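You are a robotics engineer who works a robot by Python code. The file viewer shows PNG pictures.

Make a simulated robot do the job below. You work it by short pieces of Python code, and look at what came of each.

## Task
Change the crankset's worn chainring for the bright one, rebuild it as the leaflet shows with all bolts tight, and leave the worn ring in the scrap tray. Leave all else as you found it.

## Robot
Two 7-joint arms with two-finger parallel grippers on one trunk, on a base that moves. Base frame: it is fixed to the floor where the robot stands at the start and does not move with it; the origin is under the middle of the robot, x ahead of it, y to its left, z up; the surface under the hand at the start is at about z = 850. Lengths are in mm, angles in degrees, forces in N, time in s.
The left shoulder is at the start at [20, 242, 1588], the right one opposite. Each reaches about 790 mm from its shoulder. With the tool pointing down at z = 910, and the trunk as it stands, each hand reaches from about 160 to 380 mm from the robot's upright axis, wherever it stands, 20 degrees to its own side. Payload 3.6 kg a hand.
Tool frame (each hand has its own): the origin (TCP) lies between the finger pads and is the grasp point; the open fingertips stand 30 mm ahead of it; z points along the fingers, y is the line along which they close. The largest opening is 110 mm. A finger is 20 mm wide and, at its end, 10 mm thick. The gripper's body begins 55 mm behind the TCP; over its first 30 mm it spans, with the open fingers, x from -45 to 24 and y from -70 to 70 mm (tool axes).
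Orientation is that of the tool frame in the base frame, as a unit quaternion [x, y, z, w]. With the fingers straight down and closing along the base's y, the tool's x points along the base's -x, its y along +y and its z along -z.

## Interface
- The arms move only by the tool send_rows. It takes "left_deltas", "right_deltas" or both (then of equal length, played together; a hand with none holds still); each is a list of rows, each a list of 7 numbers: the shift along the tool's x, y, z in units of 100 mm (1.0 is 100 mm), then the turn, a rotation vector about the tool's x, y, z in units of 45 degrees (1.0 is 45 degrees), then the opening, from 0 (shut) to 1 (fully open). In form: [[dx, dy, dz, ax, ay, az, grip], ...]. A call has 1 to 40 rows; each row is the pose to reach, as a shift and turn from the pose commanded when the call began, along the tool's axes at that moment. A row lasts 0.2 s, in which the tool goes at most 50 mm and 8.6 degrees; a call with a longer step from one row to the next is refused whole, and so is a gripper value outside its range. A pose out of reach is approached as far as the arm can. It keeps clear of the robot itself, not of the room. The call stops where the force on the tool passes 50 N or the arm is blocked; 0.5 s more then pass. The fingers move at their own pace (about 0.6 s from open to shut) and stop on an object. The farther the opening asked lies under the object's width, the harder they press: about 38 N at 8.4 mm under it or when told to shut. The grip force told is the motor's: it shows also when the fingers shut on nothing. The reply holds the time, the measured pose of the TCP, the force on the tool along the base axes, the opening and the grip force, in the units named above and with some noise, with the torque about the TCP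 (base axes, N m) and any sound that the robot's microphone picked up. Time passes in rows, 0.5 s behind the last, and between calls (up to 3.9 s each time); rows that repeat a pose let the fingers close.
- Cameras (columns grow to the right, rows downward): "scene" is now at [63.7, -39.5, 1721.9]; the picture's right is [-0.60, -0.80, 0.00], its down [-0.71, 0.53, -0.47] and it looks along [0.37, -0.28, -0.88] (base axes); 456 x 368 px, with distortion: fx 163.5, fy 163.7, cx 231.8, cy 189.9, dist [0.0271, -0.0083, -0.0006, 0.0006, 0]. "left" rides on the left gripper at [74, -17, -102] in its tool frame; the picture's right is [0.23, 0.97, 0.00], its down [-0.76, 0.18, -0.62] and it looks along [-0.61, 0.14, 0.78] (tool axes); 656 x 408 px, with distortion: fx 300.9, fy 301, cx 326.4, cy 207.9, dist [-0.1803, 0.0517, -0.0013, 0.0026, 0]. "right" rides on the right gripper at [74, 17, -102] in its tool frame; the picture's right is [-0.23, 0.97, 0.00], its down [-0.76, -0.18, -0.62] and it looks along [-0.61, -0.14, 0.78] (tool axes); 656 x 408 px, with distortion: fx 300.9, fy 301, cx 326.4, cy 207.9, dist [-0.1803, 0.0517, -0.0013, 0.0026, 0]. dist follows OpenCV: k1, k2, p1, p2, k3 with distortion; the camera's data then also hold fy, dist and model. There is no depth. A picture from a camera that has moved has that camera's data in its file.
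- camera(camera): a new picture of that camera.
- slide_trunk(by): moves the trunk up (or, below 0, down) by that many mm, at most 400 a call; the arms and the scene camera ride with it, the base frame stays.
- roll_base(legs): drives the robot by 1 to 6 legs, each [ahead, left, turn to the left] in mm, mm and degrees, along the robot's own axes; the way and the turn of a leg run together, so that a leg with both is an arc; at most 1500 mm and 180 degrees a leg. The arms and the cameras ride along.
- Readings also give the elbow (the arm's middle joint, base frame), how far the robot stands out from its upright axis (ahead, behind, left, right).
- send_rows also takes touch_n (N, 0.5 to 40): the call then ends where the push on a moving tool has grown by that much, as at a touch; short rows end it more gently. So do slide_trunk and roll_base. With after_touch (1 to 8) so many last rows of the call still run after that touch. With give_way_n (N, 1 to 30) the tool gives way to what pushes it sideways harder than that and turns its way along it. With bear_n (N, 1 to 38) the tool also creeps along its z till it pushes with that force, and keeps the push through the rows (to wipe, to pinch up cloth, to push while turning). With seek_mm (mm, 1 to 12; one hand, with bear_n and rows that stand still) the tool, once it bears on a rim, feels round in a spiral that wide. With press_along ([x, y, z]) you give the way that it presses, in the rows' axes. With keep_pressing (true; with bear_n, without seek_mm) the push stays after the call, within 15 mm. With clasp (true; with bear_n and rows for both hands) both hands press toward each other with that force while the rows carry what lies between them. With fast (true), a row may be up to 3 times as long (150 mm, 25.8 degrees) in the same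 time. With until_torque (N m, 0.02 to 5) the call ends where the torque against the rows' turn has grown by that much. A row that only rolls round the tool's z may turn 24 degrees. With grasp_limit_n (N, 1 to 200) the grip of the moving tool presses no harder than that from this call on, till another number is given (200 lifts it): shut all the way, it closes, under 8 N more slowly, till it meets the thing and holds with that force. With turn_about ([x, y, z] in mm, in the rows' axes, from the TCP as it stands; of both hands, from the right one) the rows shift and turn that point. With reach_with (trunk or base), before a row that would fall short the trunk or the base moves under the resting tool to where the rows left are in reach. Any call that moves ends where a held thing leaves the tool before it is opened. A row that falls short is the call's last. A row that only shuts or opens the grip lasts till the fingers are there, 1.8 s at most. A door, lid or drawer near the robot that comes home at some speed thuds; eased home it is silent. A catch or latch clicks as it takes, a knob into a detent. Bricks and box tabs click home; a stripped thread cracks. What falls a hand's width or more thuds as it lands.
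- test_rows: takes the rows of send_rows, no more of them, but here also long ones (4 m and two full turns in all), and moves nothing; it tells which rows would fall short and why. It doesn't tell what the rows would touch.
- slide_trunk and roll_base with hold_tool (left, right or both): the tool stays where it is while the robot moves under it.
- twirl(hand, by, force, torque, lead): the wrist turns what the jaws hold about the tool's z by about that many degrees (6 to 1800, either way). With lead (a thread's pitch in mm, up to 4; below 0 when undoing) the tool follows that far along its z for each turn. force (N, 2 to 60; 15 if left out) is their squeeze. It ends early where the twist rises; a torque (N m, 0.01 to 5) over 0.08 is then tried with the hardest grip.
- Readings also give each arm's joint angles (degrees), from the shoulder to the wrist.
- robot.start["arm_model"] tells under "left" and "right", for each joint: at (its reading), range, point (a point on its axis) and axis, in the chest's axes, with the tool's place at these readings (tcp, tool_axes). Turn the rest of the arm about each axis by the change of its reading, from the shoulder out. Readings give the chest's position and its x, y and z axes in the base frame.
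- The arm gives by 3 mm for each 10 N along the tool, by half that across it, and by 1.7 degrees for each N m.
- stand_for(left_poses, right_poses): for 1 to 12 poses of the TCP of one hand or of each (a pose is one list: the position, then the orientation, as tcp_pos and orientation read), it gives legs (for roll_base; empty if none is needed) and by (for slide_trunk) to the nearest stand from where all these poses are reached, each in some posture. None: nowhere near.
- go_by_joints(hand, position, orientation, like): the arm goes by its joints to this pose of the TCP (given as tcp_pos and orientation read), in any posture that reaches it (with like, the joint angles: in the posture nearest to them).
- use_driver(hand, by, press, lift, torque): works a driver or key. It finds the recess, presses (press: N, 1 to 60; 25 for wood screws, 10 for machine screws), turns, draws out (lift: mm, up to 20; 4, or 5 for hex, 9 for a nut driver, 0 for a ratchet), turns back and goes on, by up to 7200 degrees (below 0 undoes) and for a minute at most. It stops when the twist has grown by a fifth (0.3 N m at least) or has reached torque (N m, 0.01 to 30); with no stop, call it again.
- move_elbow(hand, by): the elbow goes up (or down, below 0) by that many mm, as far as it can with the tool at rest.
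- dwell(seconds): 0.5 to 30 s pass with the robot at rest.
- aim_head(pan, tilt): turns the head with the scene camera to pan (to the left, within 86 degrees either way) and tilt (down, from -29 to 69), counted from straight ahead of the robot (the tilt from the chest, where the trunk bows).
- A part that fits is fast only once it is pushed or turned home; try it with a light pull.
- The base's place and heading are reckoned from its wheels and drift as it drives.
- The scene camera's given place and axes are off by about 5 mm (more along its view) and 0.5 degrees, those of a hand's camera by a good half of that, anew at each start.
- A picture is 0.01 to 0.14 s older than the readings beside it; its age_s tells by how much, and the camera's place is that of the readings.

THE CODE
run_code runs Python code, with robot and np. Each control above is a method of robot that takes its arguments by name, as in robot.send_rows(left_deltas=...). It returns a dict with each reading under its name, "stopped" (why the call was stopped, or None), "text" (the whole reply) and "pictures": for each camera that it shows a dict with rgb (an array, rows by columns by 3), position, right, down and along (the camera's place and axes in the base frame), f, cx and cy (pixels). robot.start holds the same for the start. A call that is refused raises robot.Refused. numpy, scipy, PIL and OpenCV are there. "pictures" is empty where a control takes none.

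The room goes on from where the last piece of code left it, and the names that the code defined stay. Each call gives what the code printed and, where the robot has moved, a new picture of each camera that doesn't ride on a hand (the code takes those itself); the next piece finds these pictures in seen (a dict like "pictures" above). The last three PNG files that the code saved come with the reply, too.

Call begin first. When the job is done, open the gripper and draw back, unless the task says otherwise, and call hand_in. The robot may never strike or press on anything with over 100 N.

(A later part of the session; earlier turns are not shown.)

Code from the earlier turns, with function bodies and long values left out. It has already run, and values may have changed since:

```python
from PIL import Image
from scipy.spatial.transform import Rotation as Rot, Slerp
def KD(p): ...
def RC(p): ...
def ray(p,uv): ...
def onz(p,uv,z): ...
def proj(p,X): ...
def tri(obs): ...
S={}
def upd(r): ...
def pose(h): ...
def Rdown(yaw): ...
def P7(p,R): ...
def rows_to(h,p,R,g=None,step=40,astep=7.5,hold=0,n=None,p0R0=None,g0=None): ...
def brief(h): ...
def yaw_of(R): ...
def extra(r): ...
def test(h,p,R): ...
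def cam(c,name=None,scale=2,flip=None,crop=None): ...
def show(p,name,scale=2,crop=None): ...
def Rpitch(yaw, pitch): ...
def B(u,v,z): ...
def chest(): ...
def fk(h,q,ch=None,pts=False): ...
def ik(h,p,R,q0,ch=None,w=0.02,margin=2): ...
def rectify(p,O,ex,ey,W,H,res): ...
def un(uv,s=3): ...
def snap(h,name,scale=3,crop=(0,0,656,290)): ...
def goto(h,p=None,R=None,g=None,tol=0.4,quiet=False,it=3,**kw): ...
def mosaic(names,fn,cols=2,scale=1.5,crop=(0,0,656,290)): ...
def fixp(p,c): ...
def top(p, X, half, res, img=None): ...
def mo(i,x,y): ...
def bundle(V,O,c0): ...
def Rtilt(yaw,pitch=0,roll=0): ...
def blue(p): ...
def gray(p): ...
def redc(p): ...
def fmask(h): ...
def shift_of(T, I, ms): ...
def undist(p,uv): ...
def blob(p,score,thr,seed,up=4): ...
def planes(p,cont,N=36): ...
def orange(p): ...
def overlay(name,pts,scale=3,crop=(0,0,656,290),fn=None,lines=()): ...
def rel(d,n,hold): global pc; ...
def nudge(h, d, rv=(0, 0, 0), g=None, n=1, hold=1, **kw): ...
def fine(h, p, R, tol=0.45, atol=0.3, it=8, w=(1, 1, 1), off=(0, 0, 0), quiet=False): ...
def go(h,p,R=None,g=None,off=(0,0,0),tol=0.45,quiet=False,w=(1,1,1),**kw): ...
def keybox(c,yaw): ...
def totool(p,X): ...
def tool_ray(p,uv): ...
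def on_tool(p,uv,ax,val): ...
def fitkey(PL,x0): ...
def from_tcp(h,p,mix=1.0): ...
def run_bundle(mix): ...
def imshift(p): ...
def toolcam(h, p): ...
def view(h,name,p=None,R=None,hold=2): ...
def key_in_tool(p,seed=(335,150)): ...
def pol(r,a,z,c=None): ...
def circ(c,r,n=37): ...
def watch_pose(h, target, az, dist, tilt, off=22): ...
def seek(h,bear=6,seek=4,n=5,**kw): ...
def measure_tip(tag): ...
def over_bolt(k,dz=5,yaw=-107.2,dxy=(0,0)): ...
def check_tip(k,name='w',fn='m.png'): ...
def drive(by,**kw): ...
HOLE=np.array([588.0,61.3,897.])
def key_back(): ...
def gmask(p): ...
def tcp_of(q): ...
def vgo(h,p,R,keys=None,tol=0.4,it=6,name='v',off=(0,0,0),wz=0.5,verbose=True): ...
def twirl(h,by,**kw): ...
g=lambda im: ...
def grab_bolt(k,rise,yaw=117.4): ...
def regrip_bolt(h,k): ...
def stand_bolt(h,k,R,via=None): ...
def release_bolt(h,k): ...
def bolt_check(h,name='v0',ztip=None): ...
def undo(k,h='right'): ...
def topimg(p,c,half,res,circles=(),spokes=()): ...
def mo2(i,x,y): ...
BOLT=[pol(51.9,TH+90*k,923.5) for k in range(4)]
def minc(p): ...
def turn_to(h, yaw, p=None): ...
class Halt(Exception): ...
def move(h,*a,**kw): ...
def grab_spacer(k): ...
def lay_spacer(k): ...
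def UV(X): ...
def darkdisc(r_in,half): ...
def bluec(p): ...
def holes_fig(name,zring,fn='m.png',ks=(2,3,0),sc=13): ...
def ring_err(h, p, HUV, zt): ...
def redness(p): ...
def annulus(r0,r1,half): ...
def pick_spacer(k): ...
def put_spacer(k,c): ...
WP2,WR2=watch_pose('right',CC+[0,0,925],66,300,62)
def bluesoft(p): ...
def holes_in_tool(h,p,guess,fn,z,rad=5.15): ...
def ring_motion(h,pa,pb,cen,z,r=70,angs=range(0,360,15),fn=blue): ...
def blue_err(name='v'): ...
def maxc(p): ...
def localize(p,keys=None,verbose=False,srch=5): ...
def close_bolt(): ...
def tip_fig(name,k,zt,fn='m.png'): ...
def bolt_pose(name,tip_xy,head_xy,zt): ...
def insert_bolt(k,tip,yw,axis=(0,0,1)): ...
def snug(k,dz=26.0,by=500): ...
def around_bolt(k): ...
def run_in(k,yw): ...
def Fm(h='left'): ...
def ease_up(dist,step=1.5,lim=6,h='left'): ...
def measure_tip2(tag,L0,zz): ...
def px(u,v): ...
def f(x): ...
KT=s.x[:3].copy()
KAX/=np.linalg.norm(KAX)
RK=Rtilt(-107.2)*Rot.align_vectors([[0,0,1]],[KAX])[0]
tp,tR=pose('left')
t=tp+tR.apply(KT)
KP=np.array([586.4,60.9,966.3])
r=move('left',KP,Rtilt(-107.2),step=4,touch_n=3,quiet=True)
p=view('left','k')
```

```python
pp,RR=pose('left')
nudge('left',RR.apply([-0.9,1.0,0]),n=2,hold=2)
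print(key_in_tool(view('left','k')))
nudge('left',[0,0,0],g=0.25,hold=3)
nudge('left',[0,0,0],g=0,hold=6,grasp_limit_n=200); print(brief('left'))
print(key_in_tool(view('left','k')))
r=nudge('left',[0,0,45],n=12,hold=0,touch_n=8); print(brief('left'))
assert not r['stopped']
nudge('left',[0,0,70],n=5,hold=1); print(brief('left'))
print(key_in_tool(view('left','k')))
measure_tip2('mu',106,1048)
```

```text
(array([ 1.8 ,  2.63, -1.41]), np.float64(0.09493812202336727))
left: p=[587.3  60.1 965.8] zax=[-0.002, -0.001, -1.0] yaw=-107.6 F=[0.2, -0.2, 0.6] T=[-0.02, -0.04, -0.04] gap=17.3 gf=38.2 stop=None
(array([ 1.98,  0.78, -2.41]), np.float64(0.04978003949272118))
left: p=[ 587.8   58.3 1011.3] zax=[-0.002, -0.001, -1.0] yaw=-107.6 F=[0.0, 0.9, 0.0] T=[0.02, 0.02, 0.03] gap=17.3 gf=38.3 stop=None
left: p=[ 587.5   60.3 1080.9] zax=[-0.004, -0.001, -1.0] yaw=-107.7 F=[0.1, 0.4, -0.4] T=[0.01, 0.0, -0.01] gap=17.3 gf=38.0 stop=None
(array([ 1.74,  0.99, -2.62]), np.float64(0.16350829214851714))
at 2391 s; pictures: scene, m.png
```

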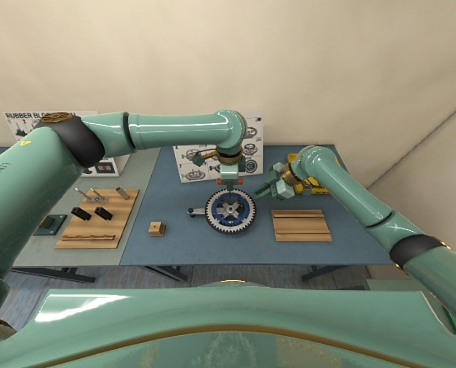

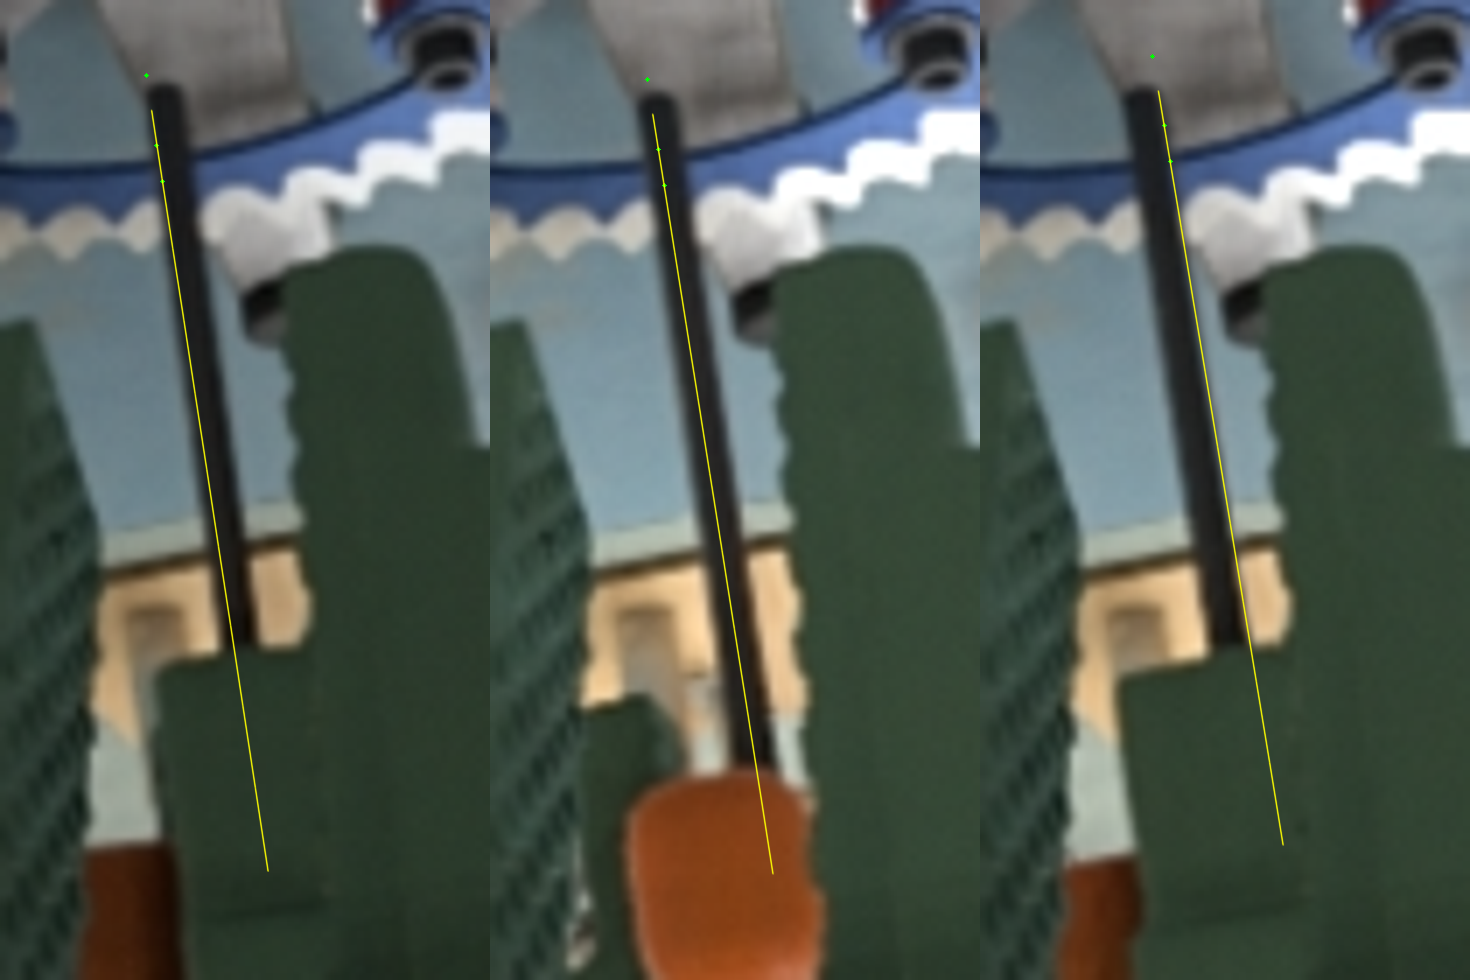

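```python
TIP=np.array([1.6,0,106.0])
def over_bolt(k,dz=5.5,yaw=-107.2,dxy=(0,0)):
    R=Rtilt(yaw); b=BOLT[k]+[dxy[0],dxy[1],0]
    p,_=pose('left'); assert p[2]>b[2]+TIP[2]+12, 'lift first'
    move('left',b+[0,0,25]-R.apply(TIP),R,quiet=True)
    r=move('left',b+[0,0,dz+1]-R.apply(TIP),R,quiet=True,step=5,touch_n=3); assert not r['stopped']
    fine('left',b+[0,0,dz],R,off=TIP,tol=0.8,it=6); print(brief('left'))
move('right',WP2+[-15,-35,10],WR2,quiet=True)
over_bolt(2,dz=6)
check_tip(2)
```

```text
fine 0 its e=[-0.4   0.37  0.3 ] rv=[-0.09 -0.07 -0.21]
left: p=[ 518.4 -271.9 1035.2] zax=[-0.001, 0.002, -1.0] yaw=-107.0 F=[0.4, -0.6, -0.4] T=[0.0, -0.01, -0.02] gap=17.3 gf=37.9 stop=None
at 2393 s; pictures: scene, m.png
```

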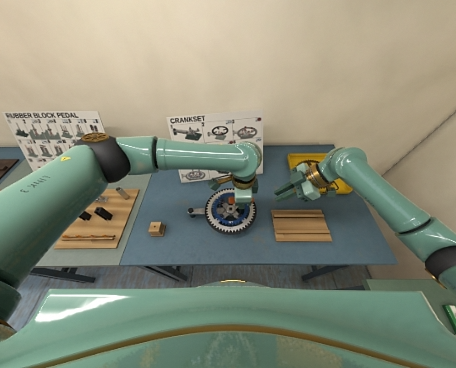

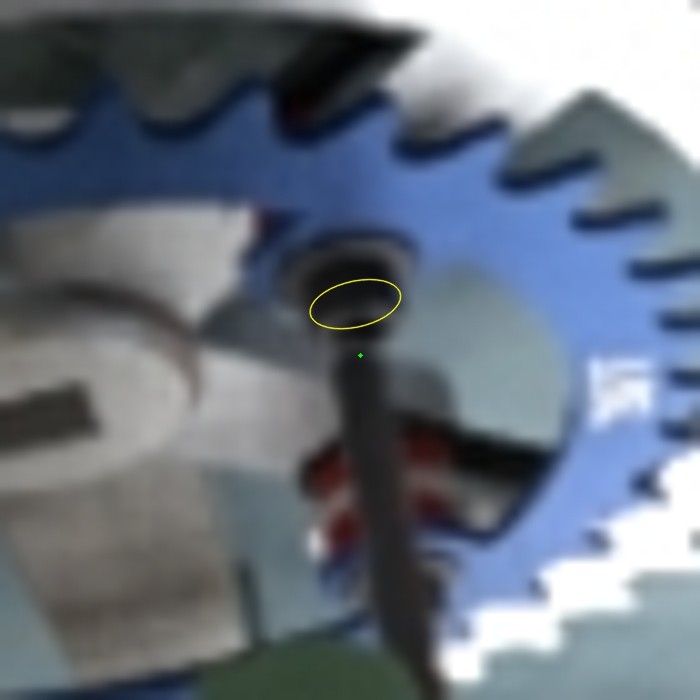

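```python
r=drive(360,lift=6)
r=upd(robot.dwell(seconds=1)); print(brief('left'), S['left_mean force'])
check_tip(2)
```

```text
35 s left: p=[ 517.7 -270.2 1029.2] zax=[0.01, -0.006, -1.0] yaw=-42.9 F=[0.8, -0.7, -0.4] T=[0.1, 0.16, -0.18] gap=17.4 gf=37.5 stop=the twist has grown stops so far: 1, the hardest at 85 N | turned: 136.0 | stopped: the twist has grown
left: p=[ 517.7 -270.2 1029.2] zax=[0.01, -0.008, -1.0] yaw=-42.8 F=[0.5, -0.1, -1.3] T=[0.28, 0.1, -0.12] gap=17.3 gf=37.9 stop=None [0.51, -0.31, -1.37]
at 2430 s; pictures: scene, m.png
```

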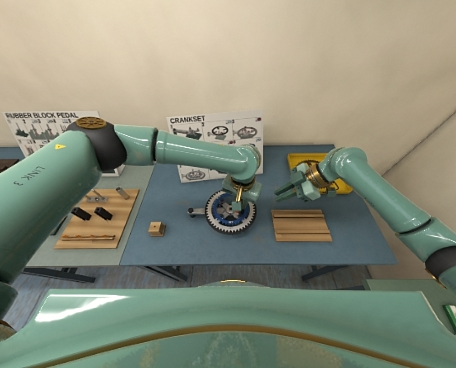

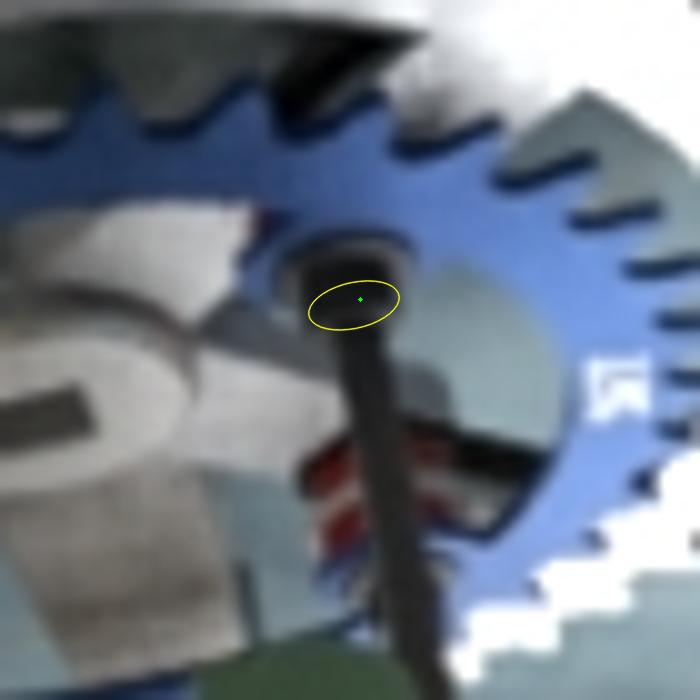

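```python
def FT(): return np.array(S['left_wrist_force'],float),np.array(S['left_torque'],float)
def twist(deg,n=1,hold=2,**kw):
    # about the key's own axis (tool z, positive = tighten), through the tip
    rows=[[0,0,0,0,0,deg*i/n/45,0.0] for i in range(1,n+1)]; rows+=[rows[-1]]*hold
    r=upd(robot.send_rows(left_deltas=rows,turn_about=[float(x) for x in TIP],**kw)); print(brief('left')); return r
for i in range(8):
    r=twist(2)
    F,T_=FT()
    if r['stopped'] or abs(T_[2])>0.45 or np.linalg.norm(F)>12: break
```

```text
left: p=[ 517.5 -270.5 1029.2] zax=[0.01, -0.006, -1.0] yaw=-44.7 F=[0.0, 0.8, 0.9] T=[0.25, 0.23, -0.05] gap=17.3 gf=38.3 stop=None
left: p=[ 517.9 -269.9 1029.2] zax=[0.009, -0.01, -1.0] yaw=-46.7 F=[0.7, -1.5, -1.3] T=[0.03, 0.13, -0.05] gap=17.3 gf=38.0 stop=None
left: p=[ 517.3 -270.  1029.2] zax=[0.014, -0.013, -1.0] yaw=-48.8 F=[1.1, -0.7, -1.2] T=[0.1, 0.12, -0.15] gap=17.3 gf=37.9 stop=None
left: p=[ 518.1 -270.6 1029.3] zax=[0.014, -0.009, -1.0] yaw=-50.9 F=[0.2, 0.1, -0.9] T=[0.07, 0.07, -0.12] gap=17.3 gf=38.1 stop=None
left: p=[ 518.4 -270.9 1029.3] zax=[0.009, -0.009, -1.0] yaw=-52.7 F=[0.2, 0.8, -2.1] T=[0.04, 0.09, -0.12] gap=17.3 gf=38.0 stop=None
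left: p=[ 518.1 -270.9 1029.3] zax=[0.014, -0.007, -1.0] yaw=-54.8 F=[0.0, 0.7, 0.7] T=[0.05, 0.11, -0.09] gap=17.3 gf=37.7 stop=None
left: p=[ 516.8 -270.3 1029.9] zax=[0.018, -0.012, -1.0] yaw=-56.6 F=[0.2, -0.3, 0.4] T=[0.03, 0.02, -0.02] gap=17.3 gf=38.0 stop=None
left: p=[ 516.7 -270.3 1030. ] zax=[0.018, -0.013, -1.0] yaw=-58.8 F=[1.0, 0.1, -1.9] T=[-0.01, -0.06, -0.03] gap=17.3 gf=37.9 stop=None
at 2435 s; pictures: scene
```

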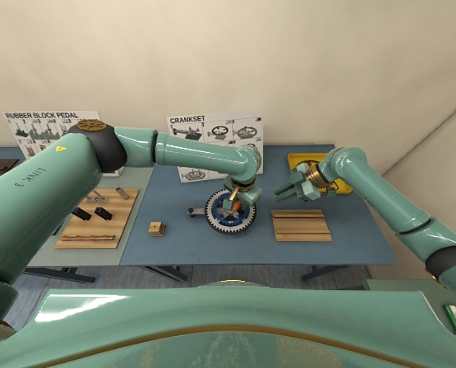

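```python
for i in range(14):
    r=twist(2.5)
    F,T_=FT()
    if r['stopped'] or abs(T_[2])>0.45 or np.linalg.norm(F)>12: break
```

```text
left: p=[ 516.5 -270.3 1029.9] zax=[0.022, -0.01, -1.0] yaw=-60.8 F=[0.2, 0.8, 1.7] T=[0.0, -0.12, -0.04] gap=17.3 gf=37.8 stop=None
left: p=[ 516.9 -270.6 1030.2] zax=[0.014, -0.011, -1.0] yaw=-63.3 F=[0.9, 1.0, -1.2] T=[-0.04, -0.14, 0.0] gap=17.3 gf=38.0 stop=None
left: p=[ 516.3 -270.3 1029.2] zax=[0.02, -0.01, -1.0] yaw=-65.8 F=[1.9, -0.3, -0.1] T=[-0.09, -0.23, 0.01] gap=17.3 gf=38.8 stop=None
left: p=[ 517.4 -271.4 1030.4] zax=[0.013, -0.009, -1.0] yaw=-68.5 F=[0.5, 0.2, -1.4] T=[-0.01, -0.06, -0.01] gap=17.3 gf=37.9 stop=None
left: p=[ 517.1 -271.4 1029.9] zax=[0.015, -0.01, -1.0] yaw=-70.9 F=[0.9, -0.4, -0.8] T=[-0.01, -0.1, 0.01] gap=17.3 gf=37.7 stop=None
left: p=[ 516.9 -271.4 1030.1] zax=[0.014, -0.011, -1.0] yaw=-73.3 F=[0.7, -0.8, -1.6] T=[0.0, -0.09, -0.01] gap=17.3 gf=37.7 stop=None
left: p=[ 517.2 -271.2 1029.3] zax=[0.011, -0.006, -1.0] yaw=-75.9 F=[0.4, 0.4, 0.4] T=[0.05, -0.1, 0.01] gap=17.3 gf=37.9 stop=None
left: p=[ 516.9 -271.2 1029.5] zax=[0.012, -0.007, -1.0] yaw=-78.5 F=[1.2, 1.1, -1.0] T=[0.02, -0.09, -0.01] gap=17.3 gf=38.0 stop=None
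left: p=[ 516.7 -271.2 1029.4] zax=[0.013, -0.006, -1.0] yaw=-81.0 F=[0.0, 0.5, 0.6] T=[0.01, -0.06, 0.05] gap=17.3 gf=38.0 stop=None
left: p=[ 516.8 -269.5 1029.9] zax=[0.014, -0.015, -1.0] yaw=-83.4 F=[-0.1, -1.2, -0.5] T=[-0.12, 0.01, 0.19] gap=17.3 gf=37.3 stop=None
left: p=[ 516.7 -269.8 1029.9] zax=[0.013, -0.015, -1.0] yaw=-85.7 F=[1.5, -1.0, -0.1] T=[-0.16, -0.08, 0.22] gap=17.3 gf=38.2 stop=None
left: p=[ 516.8 -269.5 1029.9] zax=[0.012, -0.014, -1.0] yaw=-87.9 F=[2.2, -2.2, 1.2] T=[-0.09, 0.03, 0.3] gap=17.3 gf=38.6 stop=None
left: p=[ 517.5 -273.  1029.7] zax=[0.011, -0.009, -1.0] yaw=-90.6 F=[0.1, -2.0, 0.5] T=[-0.03, 0.12, 0.28] gap=17.3 gf=37.9 stop=None
left: p=[ 517.9 -272.5 1029.7] zax=[0.005, -0.011, -1.0] yaw=-92.9 F=[1.7, -2.9, 0.0] T=[-0.13, 0.09, 0.28] gap=17.3 gf=37.8 stop=None
at 2446 s; pictures: scene
```

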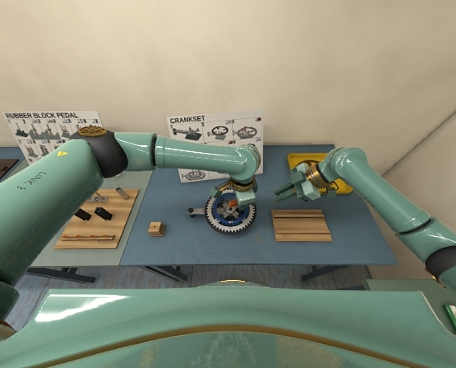

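```python
for i in range(4): twist(-5.5)
r=nudge('left',[0,0,-6],n=12,hold=0,touch_n=6); print(brief('left'))
r=upd(robot.dwell(seconds=1)); print(brief('left'), S['left_mean force'])
check_tip(2)
```

```text
left: p=[ 517.6 -273.3 1029.7] zax=[0.01, -0.004, -1.0] yaw=-88.1 F=[2.3, 0.1, 1.7] T=[-0.02, -0.09, 0.07] gap=17.3 gf=38.7 stop=None
left: p=[ 517.1 -272.8 1029.7] zax=[0.018, -0.01, -1.0] yaw=-82.5 F=[1.7, 0.0, -2.0] T=[-0.07, -0.14, 0.01] gap=17.3 gf=37.6 stop=None
left: p=[ 517.2 -272.9 1029.6] zax=[0.018, -0.009, -1.0] yaw=-76.9 F=[2.0, -0.7, 1.8] T=[0.01, -0.1, -0.01] gap=17.3 gf=38.2 stop=None
left: p=[ 517.3 -273.2 1029.6] zax=[0.017, -0.007, -1.0] yaw=-71.5 F=[1.3, 0.3, 0.5] T=[0.0, -0.12, 0.0] gap=17.3 gf=37.9 stop=None
left: p=[ 517.8 -273.3 1029.5] zax=[0.015, -0.006, -1.0] yaw=-71.6 F=[1.1, 0.3, 1.5] T=[0.04, 0.01, 0.0] gap=17.3 gf=38.3 stop=stopped in row 8 (left hand): the force on the tool changed by as much as was asked; the commanded pose now lies on the row's line, as far along as the tool got
left: p=[ 517.  -270.  1029.2] zax=[0.008, -0.013, -1.0] yaw=-71.5 F=[-0.3, -0.7, 1.2] T=[-0.15, 0.08, -0.03] gap=17.3 gf=37.3 stop=None [-0.31, -0.71, 1.28]
at 2451 s; pictures: scene, m.png
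```

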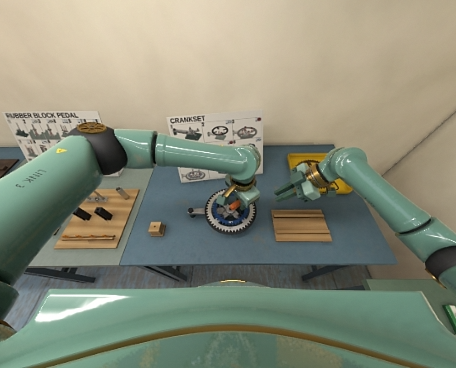

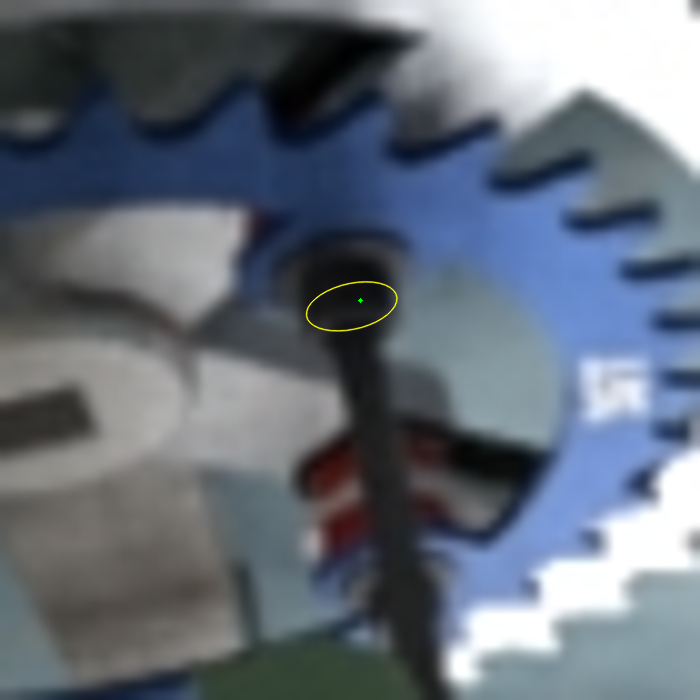

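```python
twist(7,n=2)
for i in range(12):
    r=twist(2.5)
    F,T_=FT()
    if r['stopped'] or abs(T_[2])>0.6 or np.linalg.norm(F)>12: break
```

```text
left: p=[ 516.4 -271.7 1028.9] zax=[0.012, -0.01, -1.0] yaw=-78.7 F=[-0.9, -1.3, -0.8] T=[-0.13, 0.06, 0.03] gap=17.3 gf=37.8 stop=None
left: p=[ 516.8 -272.2 1028.6] zax=[0.006, -0.005, -1.0] yaw=-81.2 F=[-1.4, 0.1, 1.1] T=[-0.06, 0.13, 0.03] gap=17.3 gf=38.4 stop=None
left: p=[ 516.8 -271.2 1028.7] zax=[0.008, -0.015, -1.0] yaw=-83.8 F=[-1.2, -1.4, -1.8] T=[-0.14, 0.14, 0.03] gap=17.3 gf=38.4 stop=None
left: p=[ 517.1 -272.3 1028.9] zax=[0.003, -0.008, -1.0] yaw=-86.2 F=[-2.1, -0.8, 0.8] T=[-0.1, 0.22, 0.04] gap=17.3 gf=38.0 stop=None
left: p=[ 516.8 -271.  1028.8] zax=[0.007, -0.01, -1.0] yaw=-88.2 F=[-1.2, -1.3, 0.8] T=[-0.14, 0.22, 0.15] gap=17.3 gf=38.0 stop=None
left: p=[ 517.  -270.7 1028.9] zax=[0.007, -0.013, -1.0] yaw=-90.8 F=[-2.3, -1.6, 1.3] T=[0.0, 0.21, 0.27] gap=17.3 gf=38.4 stop=None
left: p=[ 517.2 -270.9 1028.9] zax=[0.004, -0.013, -1.0] yaw=-93.1 F=[-1.8, 0.1, 2.1] T=[-0.12, 0.24, 0.23] gap=17.3 gf=38.4 stop=None
left: p=[ 516.8 -271.3 1028.9] zax=[0.007, -0.007, -1.0] yaw=-95.6 F=[-0.2, -1.5, 1.3] T=[-0.02, 0.1, 0.25] gap=17.3 gf=38.0 stop=None
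left: p=[ 517.9 -271.7 1030. ] zax=[0.001, -0.01, -1.0] yaw=-98.3 F=[-0.7, -2.2, 1.1] T=[-0.09, 0.2, 0.26] gap=17.3 gf=38.1 stop=None
left: p=[ 517.4 -270.3 1030.3] zax=[0.003, -0.016, -1.0] yaw=-100.6 F=[0.1, -2.3, 1.9] T=[-0.19, 0.21, 0.29] gap=17.3 gf=38.0 stop=None
left: p=[ 517.1 -270.8 1030.2] zax=[0.006, -0.013, -1.0] yaw=-103.1 F=[0.0, -2.9, 2.2] T=[-0.03, 0.14, 0.27] gap=17.4 gf=37.8 stop=None
left: p=[ 517.3 -271.3 1029.4] zax=[0.012, -0.009, -1.0] yaw=-105.8 F=[1.5, -2.8, 0.8] T=[-0.02, -0.01, 0.22] gap=17.4 gf=38.6 stop=None
left: p=[ 518.1 -271.1 1029.2] zax=[0.003, -0.008, -1.0] yaw=-108.4 F=[0.3, -2.1, 1.0] T=[-0.06, 0.14, 0.17] gap=17.4 gf=38.0 stop=None
at 2462 s; pictures: scene
```

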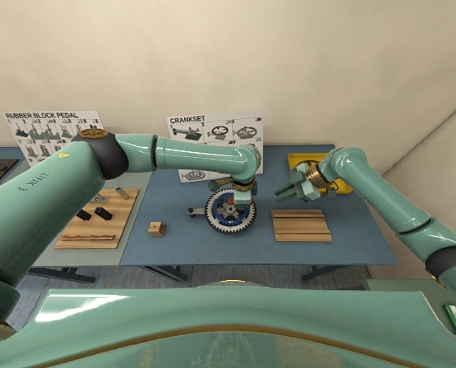

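```python
print(extra(r)); print([k for k in r.keys() if 'sound' in k or 'hear' in k])
for i in range(12):
    r=twist(-3)
    F,T_=FT()
    if r['stopped'] or T_[2]<-0.1 or np.linalg.norm(F)>12: break
```

```text
left joints allow a turn about the tool's z of: [200.0, -170.0] | stops so far: 1, the hardest at 85 N
[]
left: p=[ 517.1 -269.9 1030. ] zax=[0.007, -0.012, -1.0] yaw=-105.7 F=[0.6, -2.5, 1.1] T=[-0.05, 0.17, 0.07] gap=17.3 gf=38.2 stop=None
left: p=[ 517.9 -271.7 1030.2] zax=[0.01, -0.01, -1.0] yaw=-102.5 F=[0.6, 1.0, 0.9] T=[-0.16, 0.06, 0.04] gap=17.3 gf=37.9 stop=None
left: p=[ 518.  -272.1 1030.2] zax=[0.011, -0.007, -1.0] yaw=-99.6 F=[1.9, -0.9, 1.2] T=[0.05, -0.04, 0.12] gap=17.3 gf=37.4 stop=None
left: p=[ 518.1 -271.2 1029.3] zax=[0.006, -0.01, -1.0] yaw=-96.5 F=[-0.3, -2.0, 0.4] T=[-0.08, 0.06, 0.1] gap=17.3 gf=37.7 stop=None
left: p=[ 516.9 -270.  1029.9] zax=[0.014, -0.012, -1.0] yaw=-93.7 F=[-0.9, -0.8, 0.8] T=[-0.13, 0.08, 0.04] gap=17.3 gf=38.3 stop=None
left: p=[ 517.4 -269.7 1029.9] zax=[0.011, -0.014, -1.0] yaw=-90.5 F=[-0.2, -0.9, 2.0] T=[-0.12, 0.1, -0.03] gap=17.3 gf=38.1 stop=None
left: p=[ 518.3 -271.1 1029.5] zax=[0.006, -0.008, -1.0] yaw=-87.6 F=[0.0, -1.0, 2.2] T=[-0.03, 0.06, -0.03] gap=17.3 gf=38.5 stop=None
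left: p=[ 518.  -270.8 1029.4] zax=[0.01, -0.012, -1.0] yaw=-84.6 F=[1.0, -0.4, 1.7] T=[-0.02, -0.11, 0.01] gap=17.3 gf=38.2 stop=None
left: p=[ 517.8 -271.  1029.4] zax=[0.011, -0.009, -1.0] yaw=-81.7 F=[0.7, 0.6, 1.2] T=[0.01, -0.04, 0.03] gap=17.3 gf=38.4 stop=None
left: p=[ 516.7 -269.9 1028.9] zax=[0.016, -0.008, -1.0] yaw=-78.7 F=[0.8, -0.7, 1.5] T=[-0.01, -0.13, -0.01] gap=17.3 gf=37.9 stop=None
left: p=[ 517.5 -271.3 1029.5] zax=[0.01, -0.003, -1.0] yaw=-75.8 F=[0.5, -0.7, 1.5] T=[-0.01, -0.08, 0.0] gap=17.3 gf=37.6 stop=None
left: p=[ 518.7 -269.9 1029.5] zax=[0.006, -0.012, -1.0] yaw=-72.8 F=[-0.2, -0.3, 2.1] T=[0.06, 0.03, 0.02] gap=17.3 gf=38.1 stop=None
at 2471 s; pictures: scene
```

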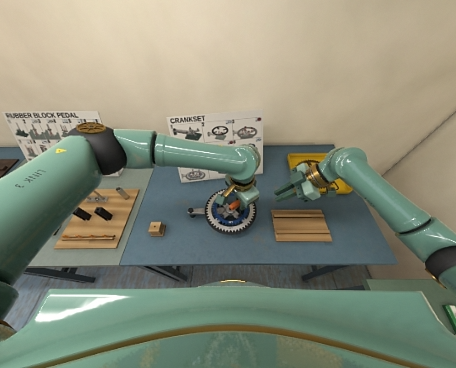

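```python
r=twist(33,n=11,hold=0,bear_n=10,until_torque=0.5); print(extra(r))
print(key_in_tool(view('left','k')))
```

```text
left: p=[ 518.5 -270.  1029.7] zax=[-0.001, -0.011, -1.0] yaw=-99.2 F=[-0.1, 1.4, 1.3] T=[-0.04, 0.05, 0.12] gap=17.4 gf=38.5 stop=stopped in row 11 (left hand): the torque grew by the amount asked; the commanded pose is now the measured one
left joints allow a turn about the tool's z of: [200.0, -170.0] | stops so far: 1, the hardest at 85 N | stopped in row 11 (left hand): the torque grew by the amount asked; the commanded pose is now the measured one
(array([ 1.63,  0.93, -2.38]), np.float64(0.09510561838326333))
at 2473 s; pictures: scene
```

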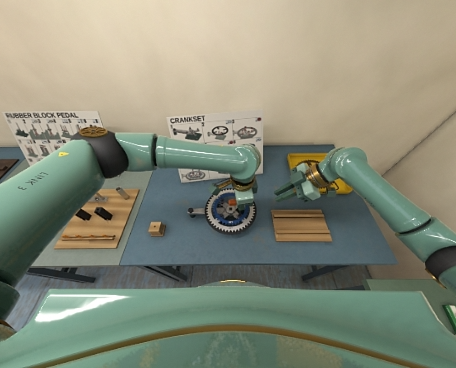

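```python
r=twist(-18,n=4,hold=1)
y0=yaw_of(pose('left')[1])
r=twist(y0+111,n=10,hold=0,bear_n=10,until_torque=0.8); print(extra(r))
print(key_in_tool(view('left','k')))
for i in range(9):
    r=twist(-3)
    F,T_=FT()
    if r['stopped'] or T_[2]<-0.1 or np.linalg.norm(F)>14: break
```

```text
left: p=[ 517.8 -271.1 1028.4] zax=[0.003, -0.003, -1.0] yaw=-81.2 F=[0.3, 0.2, 1.0] T=[-0.03, 0.04, -0.01] gap=17.4 gf=37.9 stop=None
left: p=[ 517.3 -270.6 1028.4] zax=[-0.002, -0.011, -1.0] yaw=-110.8 F=[-0.6, 3.2, 8.1] T=[-0.02, 0.16, 0.21] gap=17.4 gf=37.6 stop=None
left joints allow a turn about the tool's z of: [190.0, -180.0] | stops so far: 1, the hardest at 85 N
(array([ 1.54,  0.9 , -2.59]), np.float64(0.09702856980408123))
left: p=[ 517.3 -270.6 1028.4] zax=[-0.0, -0.01, -1.0] yaw=-108.4 F=[0.2, 1.5, 8.7] T=[-0.12, 0.03, -0.06] gap=17.3 gf=37.8 stop=None
left: p=[ 516.5 -270.8 1029.2] zax=[0.006, -0.011, -1.0] yaw=-105.3 F=[1.3, 1.6, 7.7] T=[-0.08, 0.0, -0.02] gap=17.3 gf=37.8 stop=None
left: p=[ 518.  -270.4 1029.5] zax=[-0.001, -0.008, -1.0] yaw=-102.0 F=[0.6, 2.1, 7.5] T=[0.01, -0.05, 0.07] gap=17.3 gf=38.2 stop=None
left: p=[ 518.1 -270.1 1029.5] zax=[-0.004, -0.011, -1.0] yaw=-99.1 F=[-0.6, 1.7, 7.9] T=[-0.02, 0.07, 0.07] gap=17.3 gf=37.4 stop=None
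left: p=[ 518.1 -270.4 1029.5] zax=[-0.0, -0.008, -1.0] yaw=-96.0 F=[-0.9, 1.9, 10.3] T=[0.05, 0.05, 0.05] gap=17.3 gf=38.2 stop=None
left: p=[ 518.2 -270.7 1029.5] zax=[-0.0, -0.006, -1.0] yaw=-93.3 F=[1.0, 1.4, 10.6] T=[0.15, 0.04, 0.0] gap=17.3 gf=37.6 stop=None
left: p=[ 517.7 -271.3 1028.6] zax=[-0.0, -0.003, -1.0] yaw=-90.3 F=[0.1, 2.3, 9.7] T=[0.14, 0.04, -0.02] gap=17.3 gf=37.5 stop=None
left: p=[ 517.5 -271.8 1028.9] zax=[0.002, -0.01, -1.0] yaw=-87.1 F=[0.1, 1.5, 10.2] T=[0.12, 0.1, -0.06] gap=17.3 gf=38.1 stop=None
left: p=[ 517.6 -271.9 1028.9] zax=[-0.001, -0.01, -1.0] yaw=-84.3 F=[-1.8, 0.8, 8.6] T=[0.05, 0.07, -0.03] gap=17.3 gf=37.6 stop=None
at 2485 s; pictures: scene
```

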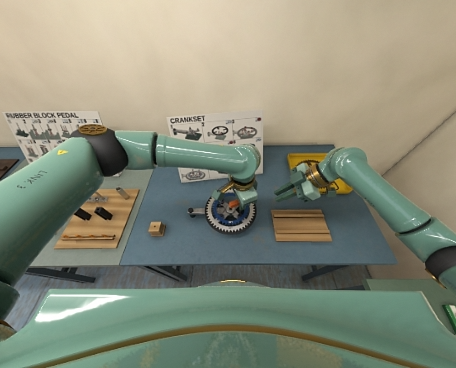

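```python
twist(-3)
ok=ease_up(9,step=1.8,lim=6); print(ok)
if ok:
    r=nudge('left',[0,0,15],n=5,hold=0,touch_n=4); print(brief('left'))
    print(key_in_tool(view('left','k')))
```

```text
left: p=[ 516.1 -271.5 1029.3] zax=[0.006, -0.008, -1.0] yaw=-80.9 F=[0.6, 0.4, 8.0] T=[0.1, -0.11, -0.01] gap=17.3 gf=37.7 stop=None
left: p=[ 516.5 -271.7 1029.3] zax=[0.0, -0.006, -1.0] yaw=-81.1 F=[0.0, 1.1, 5.6] T=[0.11, 0.02, -0.01] gap=17.3 gf=38.0 stop=None
left: p=[ 516.4 -271.6 1029.3] zax=[0.001, -0.008, -1.0] yaw=-81.1 F=[0.0, 1.0, 1.5] T=[0.08, 0.03, -0.02] gap=17.3 gf=37.9 stop=None
left: p=[ 516.7 -271.9 1031.4] zax=[0.001, -0.008, -1.0] yaw=-81.1 F=[0.2, -0.5, -1.3] T=[0.02, 0.01, -0.05] gap=17.3 gf=37.6 stop=None
left: p=[ 515.9 -271.2 1034. ] zax=[-0.001, -0.007, -1.0] yaw=-81.1 F=[0.4, -0.1, -0.4] T=[0.0, 0.0, 0.0] gap=17.3 gf=38.2 stop=None
left: p=[ 517.6 -271.6 1035. ] zax=[-0.001, -0.007, -1.0] yaw=-81.1 F=[-0.5, -0.6, 0.1] T=[0.02, -0.02, 0.02] gap=17.3 gf=37.9 stop=None
left: p=[ 516.9 -270.8 1035.4] zax=[-0.001, -0.007, -1.0] yaw=-81.1 F=[0.6, -0.6, -0.3] T=[0.01, -0.01, -0.03] gap=17.3 gf=37.5 stop=None
left: p=[ 516.3 -269.8 1037.5] zax=[-0.001, -0.007, -1.0] yaw=-81.1 F=[-0.4, 0.3, -0.5] T=[-0.02, -0.03, 0.01] gap=17.3 gf=38.5 stop=None
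left: p=[ 517.5 -268.6 1040.1] zax=[-0.001, -0.007, -1.0] yaw=-81.1 F=[0.7, 0.0, -0.7] T=[0.0, 0.01, -0.01] gap=17.3 gf=37.5 stop=None
True
left: p=[ 518.5 -270.6 1054.4] zax=[0.001, -0.008, -1.0] yaw=-81.1 F=[-0.3, -0.4, -0.2] T=[-0.03, -0.03, 0.02] gap=17.3 gf=38.2 stop=None
(array([ 1.62,  1.32, -2.44]), np.float64(0.14973784248835276))
at 2492 s; pictures: scene
```

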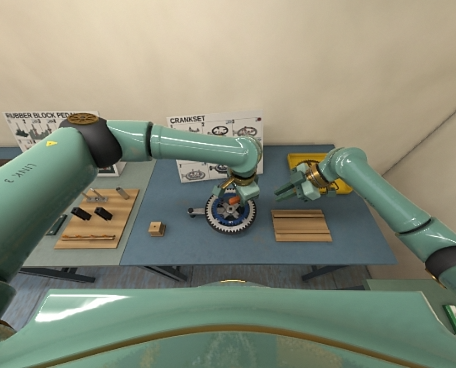

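```python
over_bolt(3,dz=7)
a=check_tip(3,fn=None)
r=drive(360,lift=5)
b=check_tip(3,fn=None)
Image.fromarray(np.hstack([a,b])).save('m.png')
```

```text
fine 6 its e=[-0.33 -0.26 -0.79] rv=[ 0.23 -0.12 -0.21]
left: p=[ 588.4 -292.8 1037.3] zax=[-0.002, -0.004, -1.0] yaw=-107.0 F=[-0.2, 0.2, 0.1] T=[0.02, 0.0, -0.03] gap=17.3 gf=38.0 stop=None
36 s left: p=[ 588.2 -293.6 1029.1] zax=[0.01, -0.007, -1.0] yaw=-49.2 F=[-0.8, 1.3, 1.1] T=[-0.01, -0.02, 0.13] gap=17.4 gf=37.9 stop=the twist has grown stops so far: 1, the hardest at 85 N | turned: 149.0 | stopped: the twist has grown
at 2534 s; pictures: scene, m.png
```

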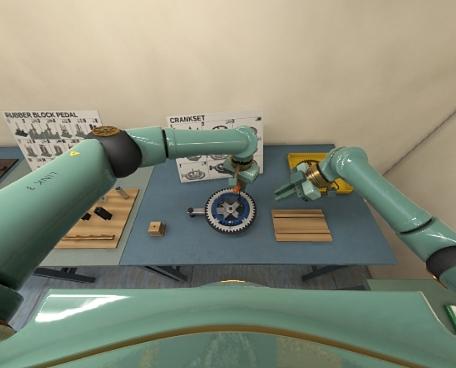

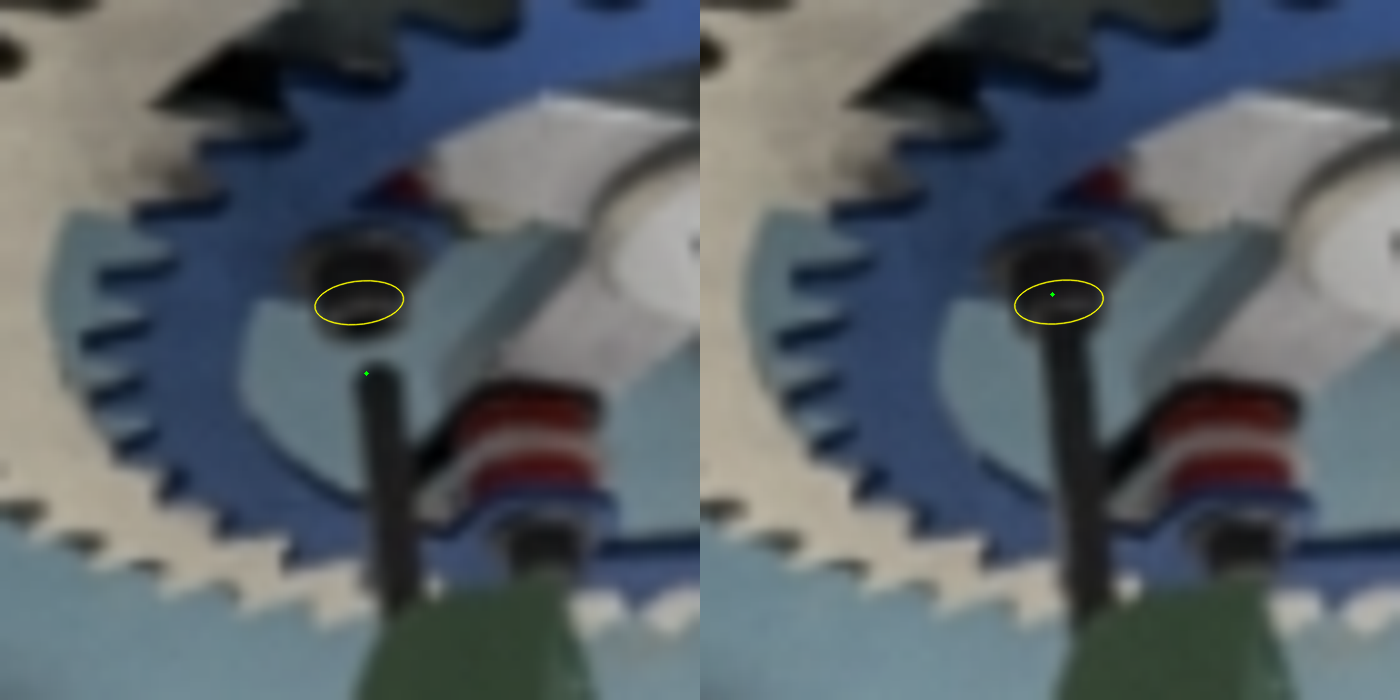

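```python
def yawL(): return yaw_of(pose('left')[1])
def to_slack(sg):
    z=0
    for i in range(14):
        r=twist(3*sg); F,T_=FT()
        assert not r['stopped'] and np.linalg.norm(F)<16
        z=z+1 if abs(T_[2])<0.045 else 0
        if z>=3: return True
    return False
def stroke(deg=30,tq=0.5):
    r=twist(deg,n=int(np.ceil(deg/2.5)),hold=0,bear_n=10,until_torque=tq); return bool(r['stopped']),yawL()
print(to_slack(-1))
print(stroke(27))
```

```text
left: p=[ 588.3 -293.4 1029.1] zax=[0.011, -0.005, -1.0] yaw=-46.7 F=[-0.5, 1.4, 0.8] T=[-0.04, 0.04, 0.08] gap=17.4 gf=37.7 stop=None
left: p=[ 588.5 -293.4 1029.1] zax=[0.009, -0.006, -1.0] yaw=-43.7 F=[-0.4, 1.4, -2.6] T=[0.0, 0.03, 0.06] gap=17.4 gf=38.3 stop=None
left: p=[ 589.2 -293.9 1028.3] zax=[0.008, -0.001, -1.0] yaw=-40.8 F=[-0.5, 0.9, -1.8] T=[0.04, 0.09, 0.04] gap=17.4 gf=37.5 stop=None
left: p=[ 589.4 -293.7 1028.5] zax=[0.014, -0.003, -1.0] yaw=-37.7 F=[-0.7, 0.7, 0.5] T=[0.01, 0.03, -0.01] gap=17.4 gf=37.9 stop=None
left: p=[ 589.4 -291.9 1029. ] zax=[0.01, -0.009, -1.0] yaw=-34.8 F=[-0.4, -0.3, -0.6] T=[0.01, 0.06, -0.02] gap=17.4 gf=38.1 stop=None
True
left: p=[ 589.1 -292.5 1028.8] zax=[0.006, -0.007, -1.0] yaw=-49.0 F=[-1.9, 1.1, 0.6] T=[-0.03, 0.05, 0.13] gap=17.4 gf=38.1 stop=stopped in row 7 (left hand): the torque grew by the amount asked; the commanded pose is now the measured one
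(True, np.float64(-49.030059555833546))
at 2540 s; pictures: scene
```

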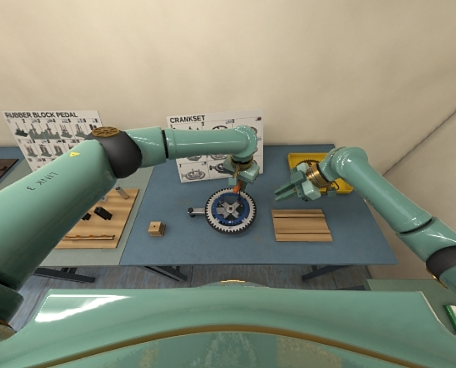

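```python
twist(-12,n=3,hold=0)
print(stroke(yawL()+60,0.8))
print(to_slack(-1))
```

```text
left: p=[ 589.4 -293.  1028.8] zax=[0.006, -0.0, -1.0] yaw=-37.2 F=[-1.3, 1.4, 0.1] T=[0.11, 0.17, -0.01] gap=17.4 gf=38.0 stop=None
left: p=[ 589.1 -292.6 1028.8] zax=[0.005, -0.012, -1.0] yaw=-58.9 F=[-2.5, 4.5, 9.4] T=[0.07, 0.16, 0.4] gap=17.4 gf=37.9 stop=None
(False, np.float64(-58.920686285895684))
left: p=[ 588.9 -292.7 1028.7] zax=[0.008, -0.014, -1.0] yaw=-57.4 F=[-1.2, 3.1, 9.1] T=[-0.05, 0.15, -0.02] gap=17.3 gf=38.3 stop=None
left: p=[ 587.9 -293.4 1028.5] zax=[0.017, -0.011, -1.0] yaw=-54.4 F=[-0.3, 2.2, 9.9] T=[-0.01, -0.12, 0.0] gap=17.3 gf=37.6 stop=None
left: p=[ 588.3 -293.6 1028.5] zax=[0.015, -0.01, -1.0] yaw=-51.3 F=[-1.2, 3.0, 8.2] T=[-0.04, -0.04, 0.05] gap=17.3 gf=38.0 stop=None
left: p=[ 588.7 -294.2 1028.7] zax=[0.006, -0.005, -1.0] yaw=-48.2 F=[-2.2, 2.5, 10.0] T=[0.06, 0.0, 0.06] gap=17.3 gf=37.7 stop=None
left: p=[ 588.4 -294.1 1028.7] zax=[0.011, -0.005, -1.0] yaw=-45.2 F=[-1.5, 2.9, 9.8] T=[0.05, -0.05, 0.12] gap=17.3 gf=37.9 stop=None
left: p=[ 589.  -292.8 1029.4] zax=[0.011, -0.011, -1.0] yaw=-42.3 F=[-0.7, 2.0, 9.5] T=[0.16, 0.0, 0.1] gap=17.3 gf=37.9 stop=None
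left: p=[ 588.8 -293.1 1029.4] zax=[0.012, -0.008, -1.0] yaw=-39.3 F=[0.0, 1.8, 9.8] T=[0.16, 0.04, 0.03] gap=17.3 gf=37.9 stop=None
left: p=[ 588.8 -294.3 1027.3] zax=[0.011, -0.004, -1.0] yaw=-36.3 F=[-0.3, 2.5, 10.0] T=[0.14, 0.06, -0.03] gap=17.3 gf=37.3 stop=None
left: p=[ 589.2 -292.6 1029.5] zax=[0.01, -0.007, -1.0] yaw=-33.2 F=[-0.7, 1.4, 8.9] T=[0.11, 0.07, -0.01] gap=17.3 gf=37.5 stop=None
True
at 2552 s; pictures: scene
```

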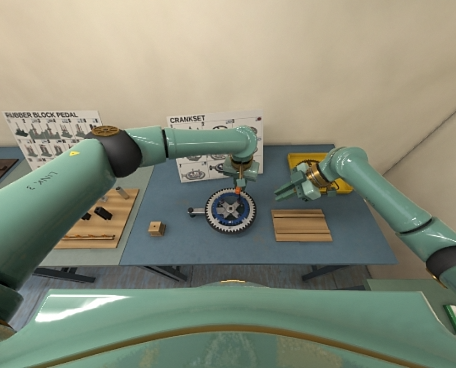

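```python
def out():
    ok=ease_up(7,step=2.0,lim=6); assert ok
    r=nudge('left',[0,0,17],n=5,hold=0,touch_n=4); print(brief('left')); assert not r['stopped']
    print(key_in_tool(view('left','k')))
twist(-3)
out()
over_bolt(1,dz=7)
a=check_tip(1,fn=None)
r=drive(360,lift=5)
b=check_tip(1,fn=None)
Image.fromarray(np.hstack([a,b])).save('m.png')
```

```text
left: p=[ 589.4 -292.8 1029.5] zax=[0.009, -0.005, -1.0] yaw=-30.4 F=[-0.4, 1.8, 10.3] T=[0.18, 0.04, -0.05] gap=17.3 gf=38.4 stop=None
left: p=[ 589.4 -292.9 1029.5] zax=[0.009, -0.005, -1.0] yaw=-30.3 F=[-0.1, 1.3, 5.0] T=[0.13, 0.05, -0.01] gap=17.3 gf=38.3 stop=None
left: p=[ 589.5 -292.8 1029.9] zax=[0.009, -0.005, -1.0] yaw=-30.3 F=[-0.6, 1.1, -0.1] T=[0.08, 0.03, 0.02] gap=17.3 gf=38.5 stop=None
left: p=[ 588.8 -291.8 1031.8] zax=[0.008, -0.008, -1.0] yaw=-30.3 F=[-0.1, -0.8, -0.2] T=[-0.03, -0.06, 0.03] gap=17.3 gf=38.3 stop=None
left: p=[ 588.5 -292.  1034. ] zax=[0.011, -0.007, -1.0] yaw=-30.3 F=[0.1, -0.6, 0.8] T=[-0.03, 0.0, 0.01] gap=17.3 gf=37.5 stop=None
left: p=[ 589.6 -293.2 1034.9] zax=[0.011, -0.007, -1.0] yaw=-30.3 F=[0.5, 0.3, -0.7] T=[0.03, 0.03, -0.02] gap=17.3 gf=37.7 stop=None
left: p=[ 589.3 -291.3 1036.8] zax=[0.011, -0.007, -1.0] yaw=-30.3 F=[-0.1, -0.4, -0.3] T=[0.03, 0.02, -0.01] gap=17.3 gf=38.4 stop=None
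left: p=[ 588.9 -291.5 1054.4] zax=[0.011, -0.007, -1.0] yaw=-30.3 F=[0.4, 0.1, -0.2] T=[-0.01, -0.04, -0.01] gap=17.3 gf=38.0 stop=None
(array([ 1.58,  1.33, -2.26]), np.float64(0.11057212934934983))
fine 6 its e=[-1.4  -0.07  0.4 ] rv=[0.   0.   0.05]
left: p=[ 541.4 -201.3 1036.1] zax=[0.0, 0.0, -1.0] yaw=-107.2 F=[-0.5, -0.1, -1.8] T=[0.02, -0.02, 0.01] gap=17.3 gf=37.9 stop=None
36 s left: p=[ 541.3 -200.9 1028.1] zax=[0.004, -0.025, -1.0] yaw=-70.2 F=[-0.3, -0.5, 0.8] T=[0.05, 0.07, 0.08] gap=17.3 gf=37.5 stop=the twist has grown stops so far: 1, the hardest at 85 N | turned: 129.0 | stopped: the twist has grown
at 2602 s; pictures: scene, m.png
```

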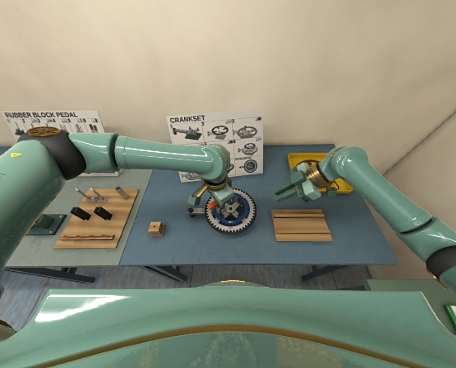

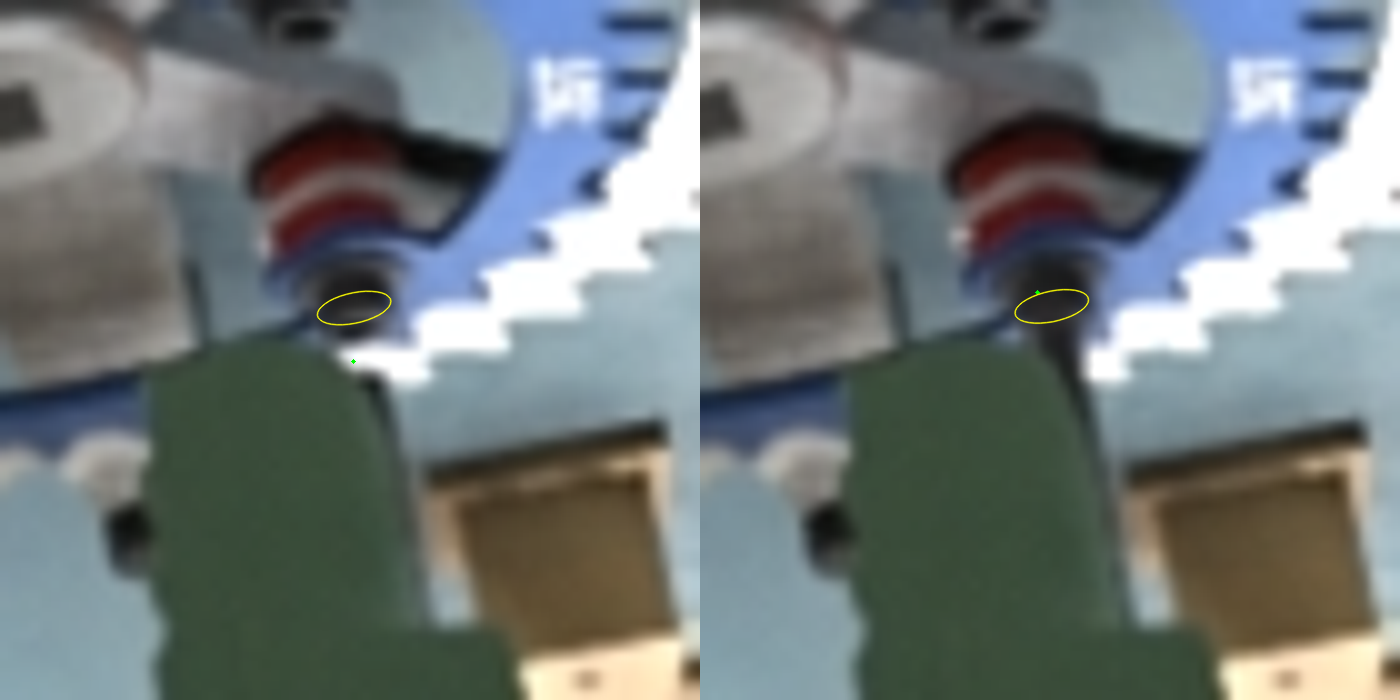

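```python
print(to_slack(-1))
print(stroke(27))
```

```text
left: p=[ 541.6 -201.1 1028.2] zax=[0.003, -0.021, -1.0] yaw=-67.0 F=[-0.4, -0.3, -1.0] T=[0.03, 0.03, 0.01] gap=17.3 gf=37.7 stop=None
left: p=[ 542.  -201.1 1028.7] zax=[-0.001, -0.021, -1.0] yaw=-64.0 F=[-1.6, 0.6, 0.6] T=[0.05, 0.15, -0.02] gap=17.3 gf=38.0 stop=None
left: p=[ 541.2 -199.3 1029.1] zax=[0.003, -0.027, -1.0] yaw=-61.2 F=[-0.8, 0.4, 0.6] T=[0.02, 0.06, -0.02] gap=17.3 gf=38.1 stop=None
True
left: p=[ 540.7 -199.9 1029.3] zax=[0.002, -0.024, -1.0] yaw=-87.2 F=[-1.4, -1.7, 10.7] T=[0.11, 0.07, 0.32] gap=17.3 gf=38.2 stop=None
(False, np.float64(-87.16271324452943))
at 2608 s; pictures: scene
```

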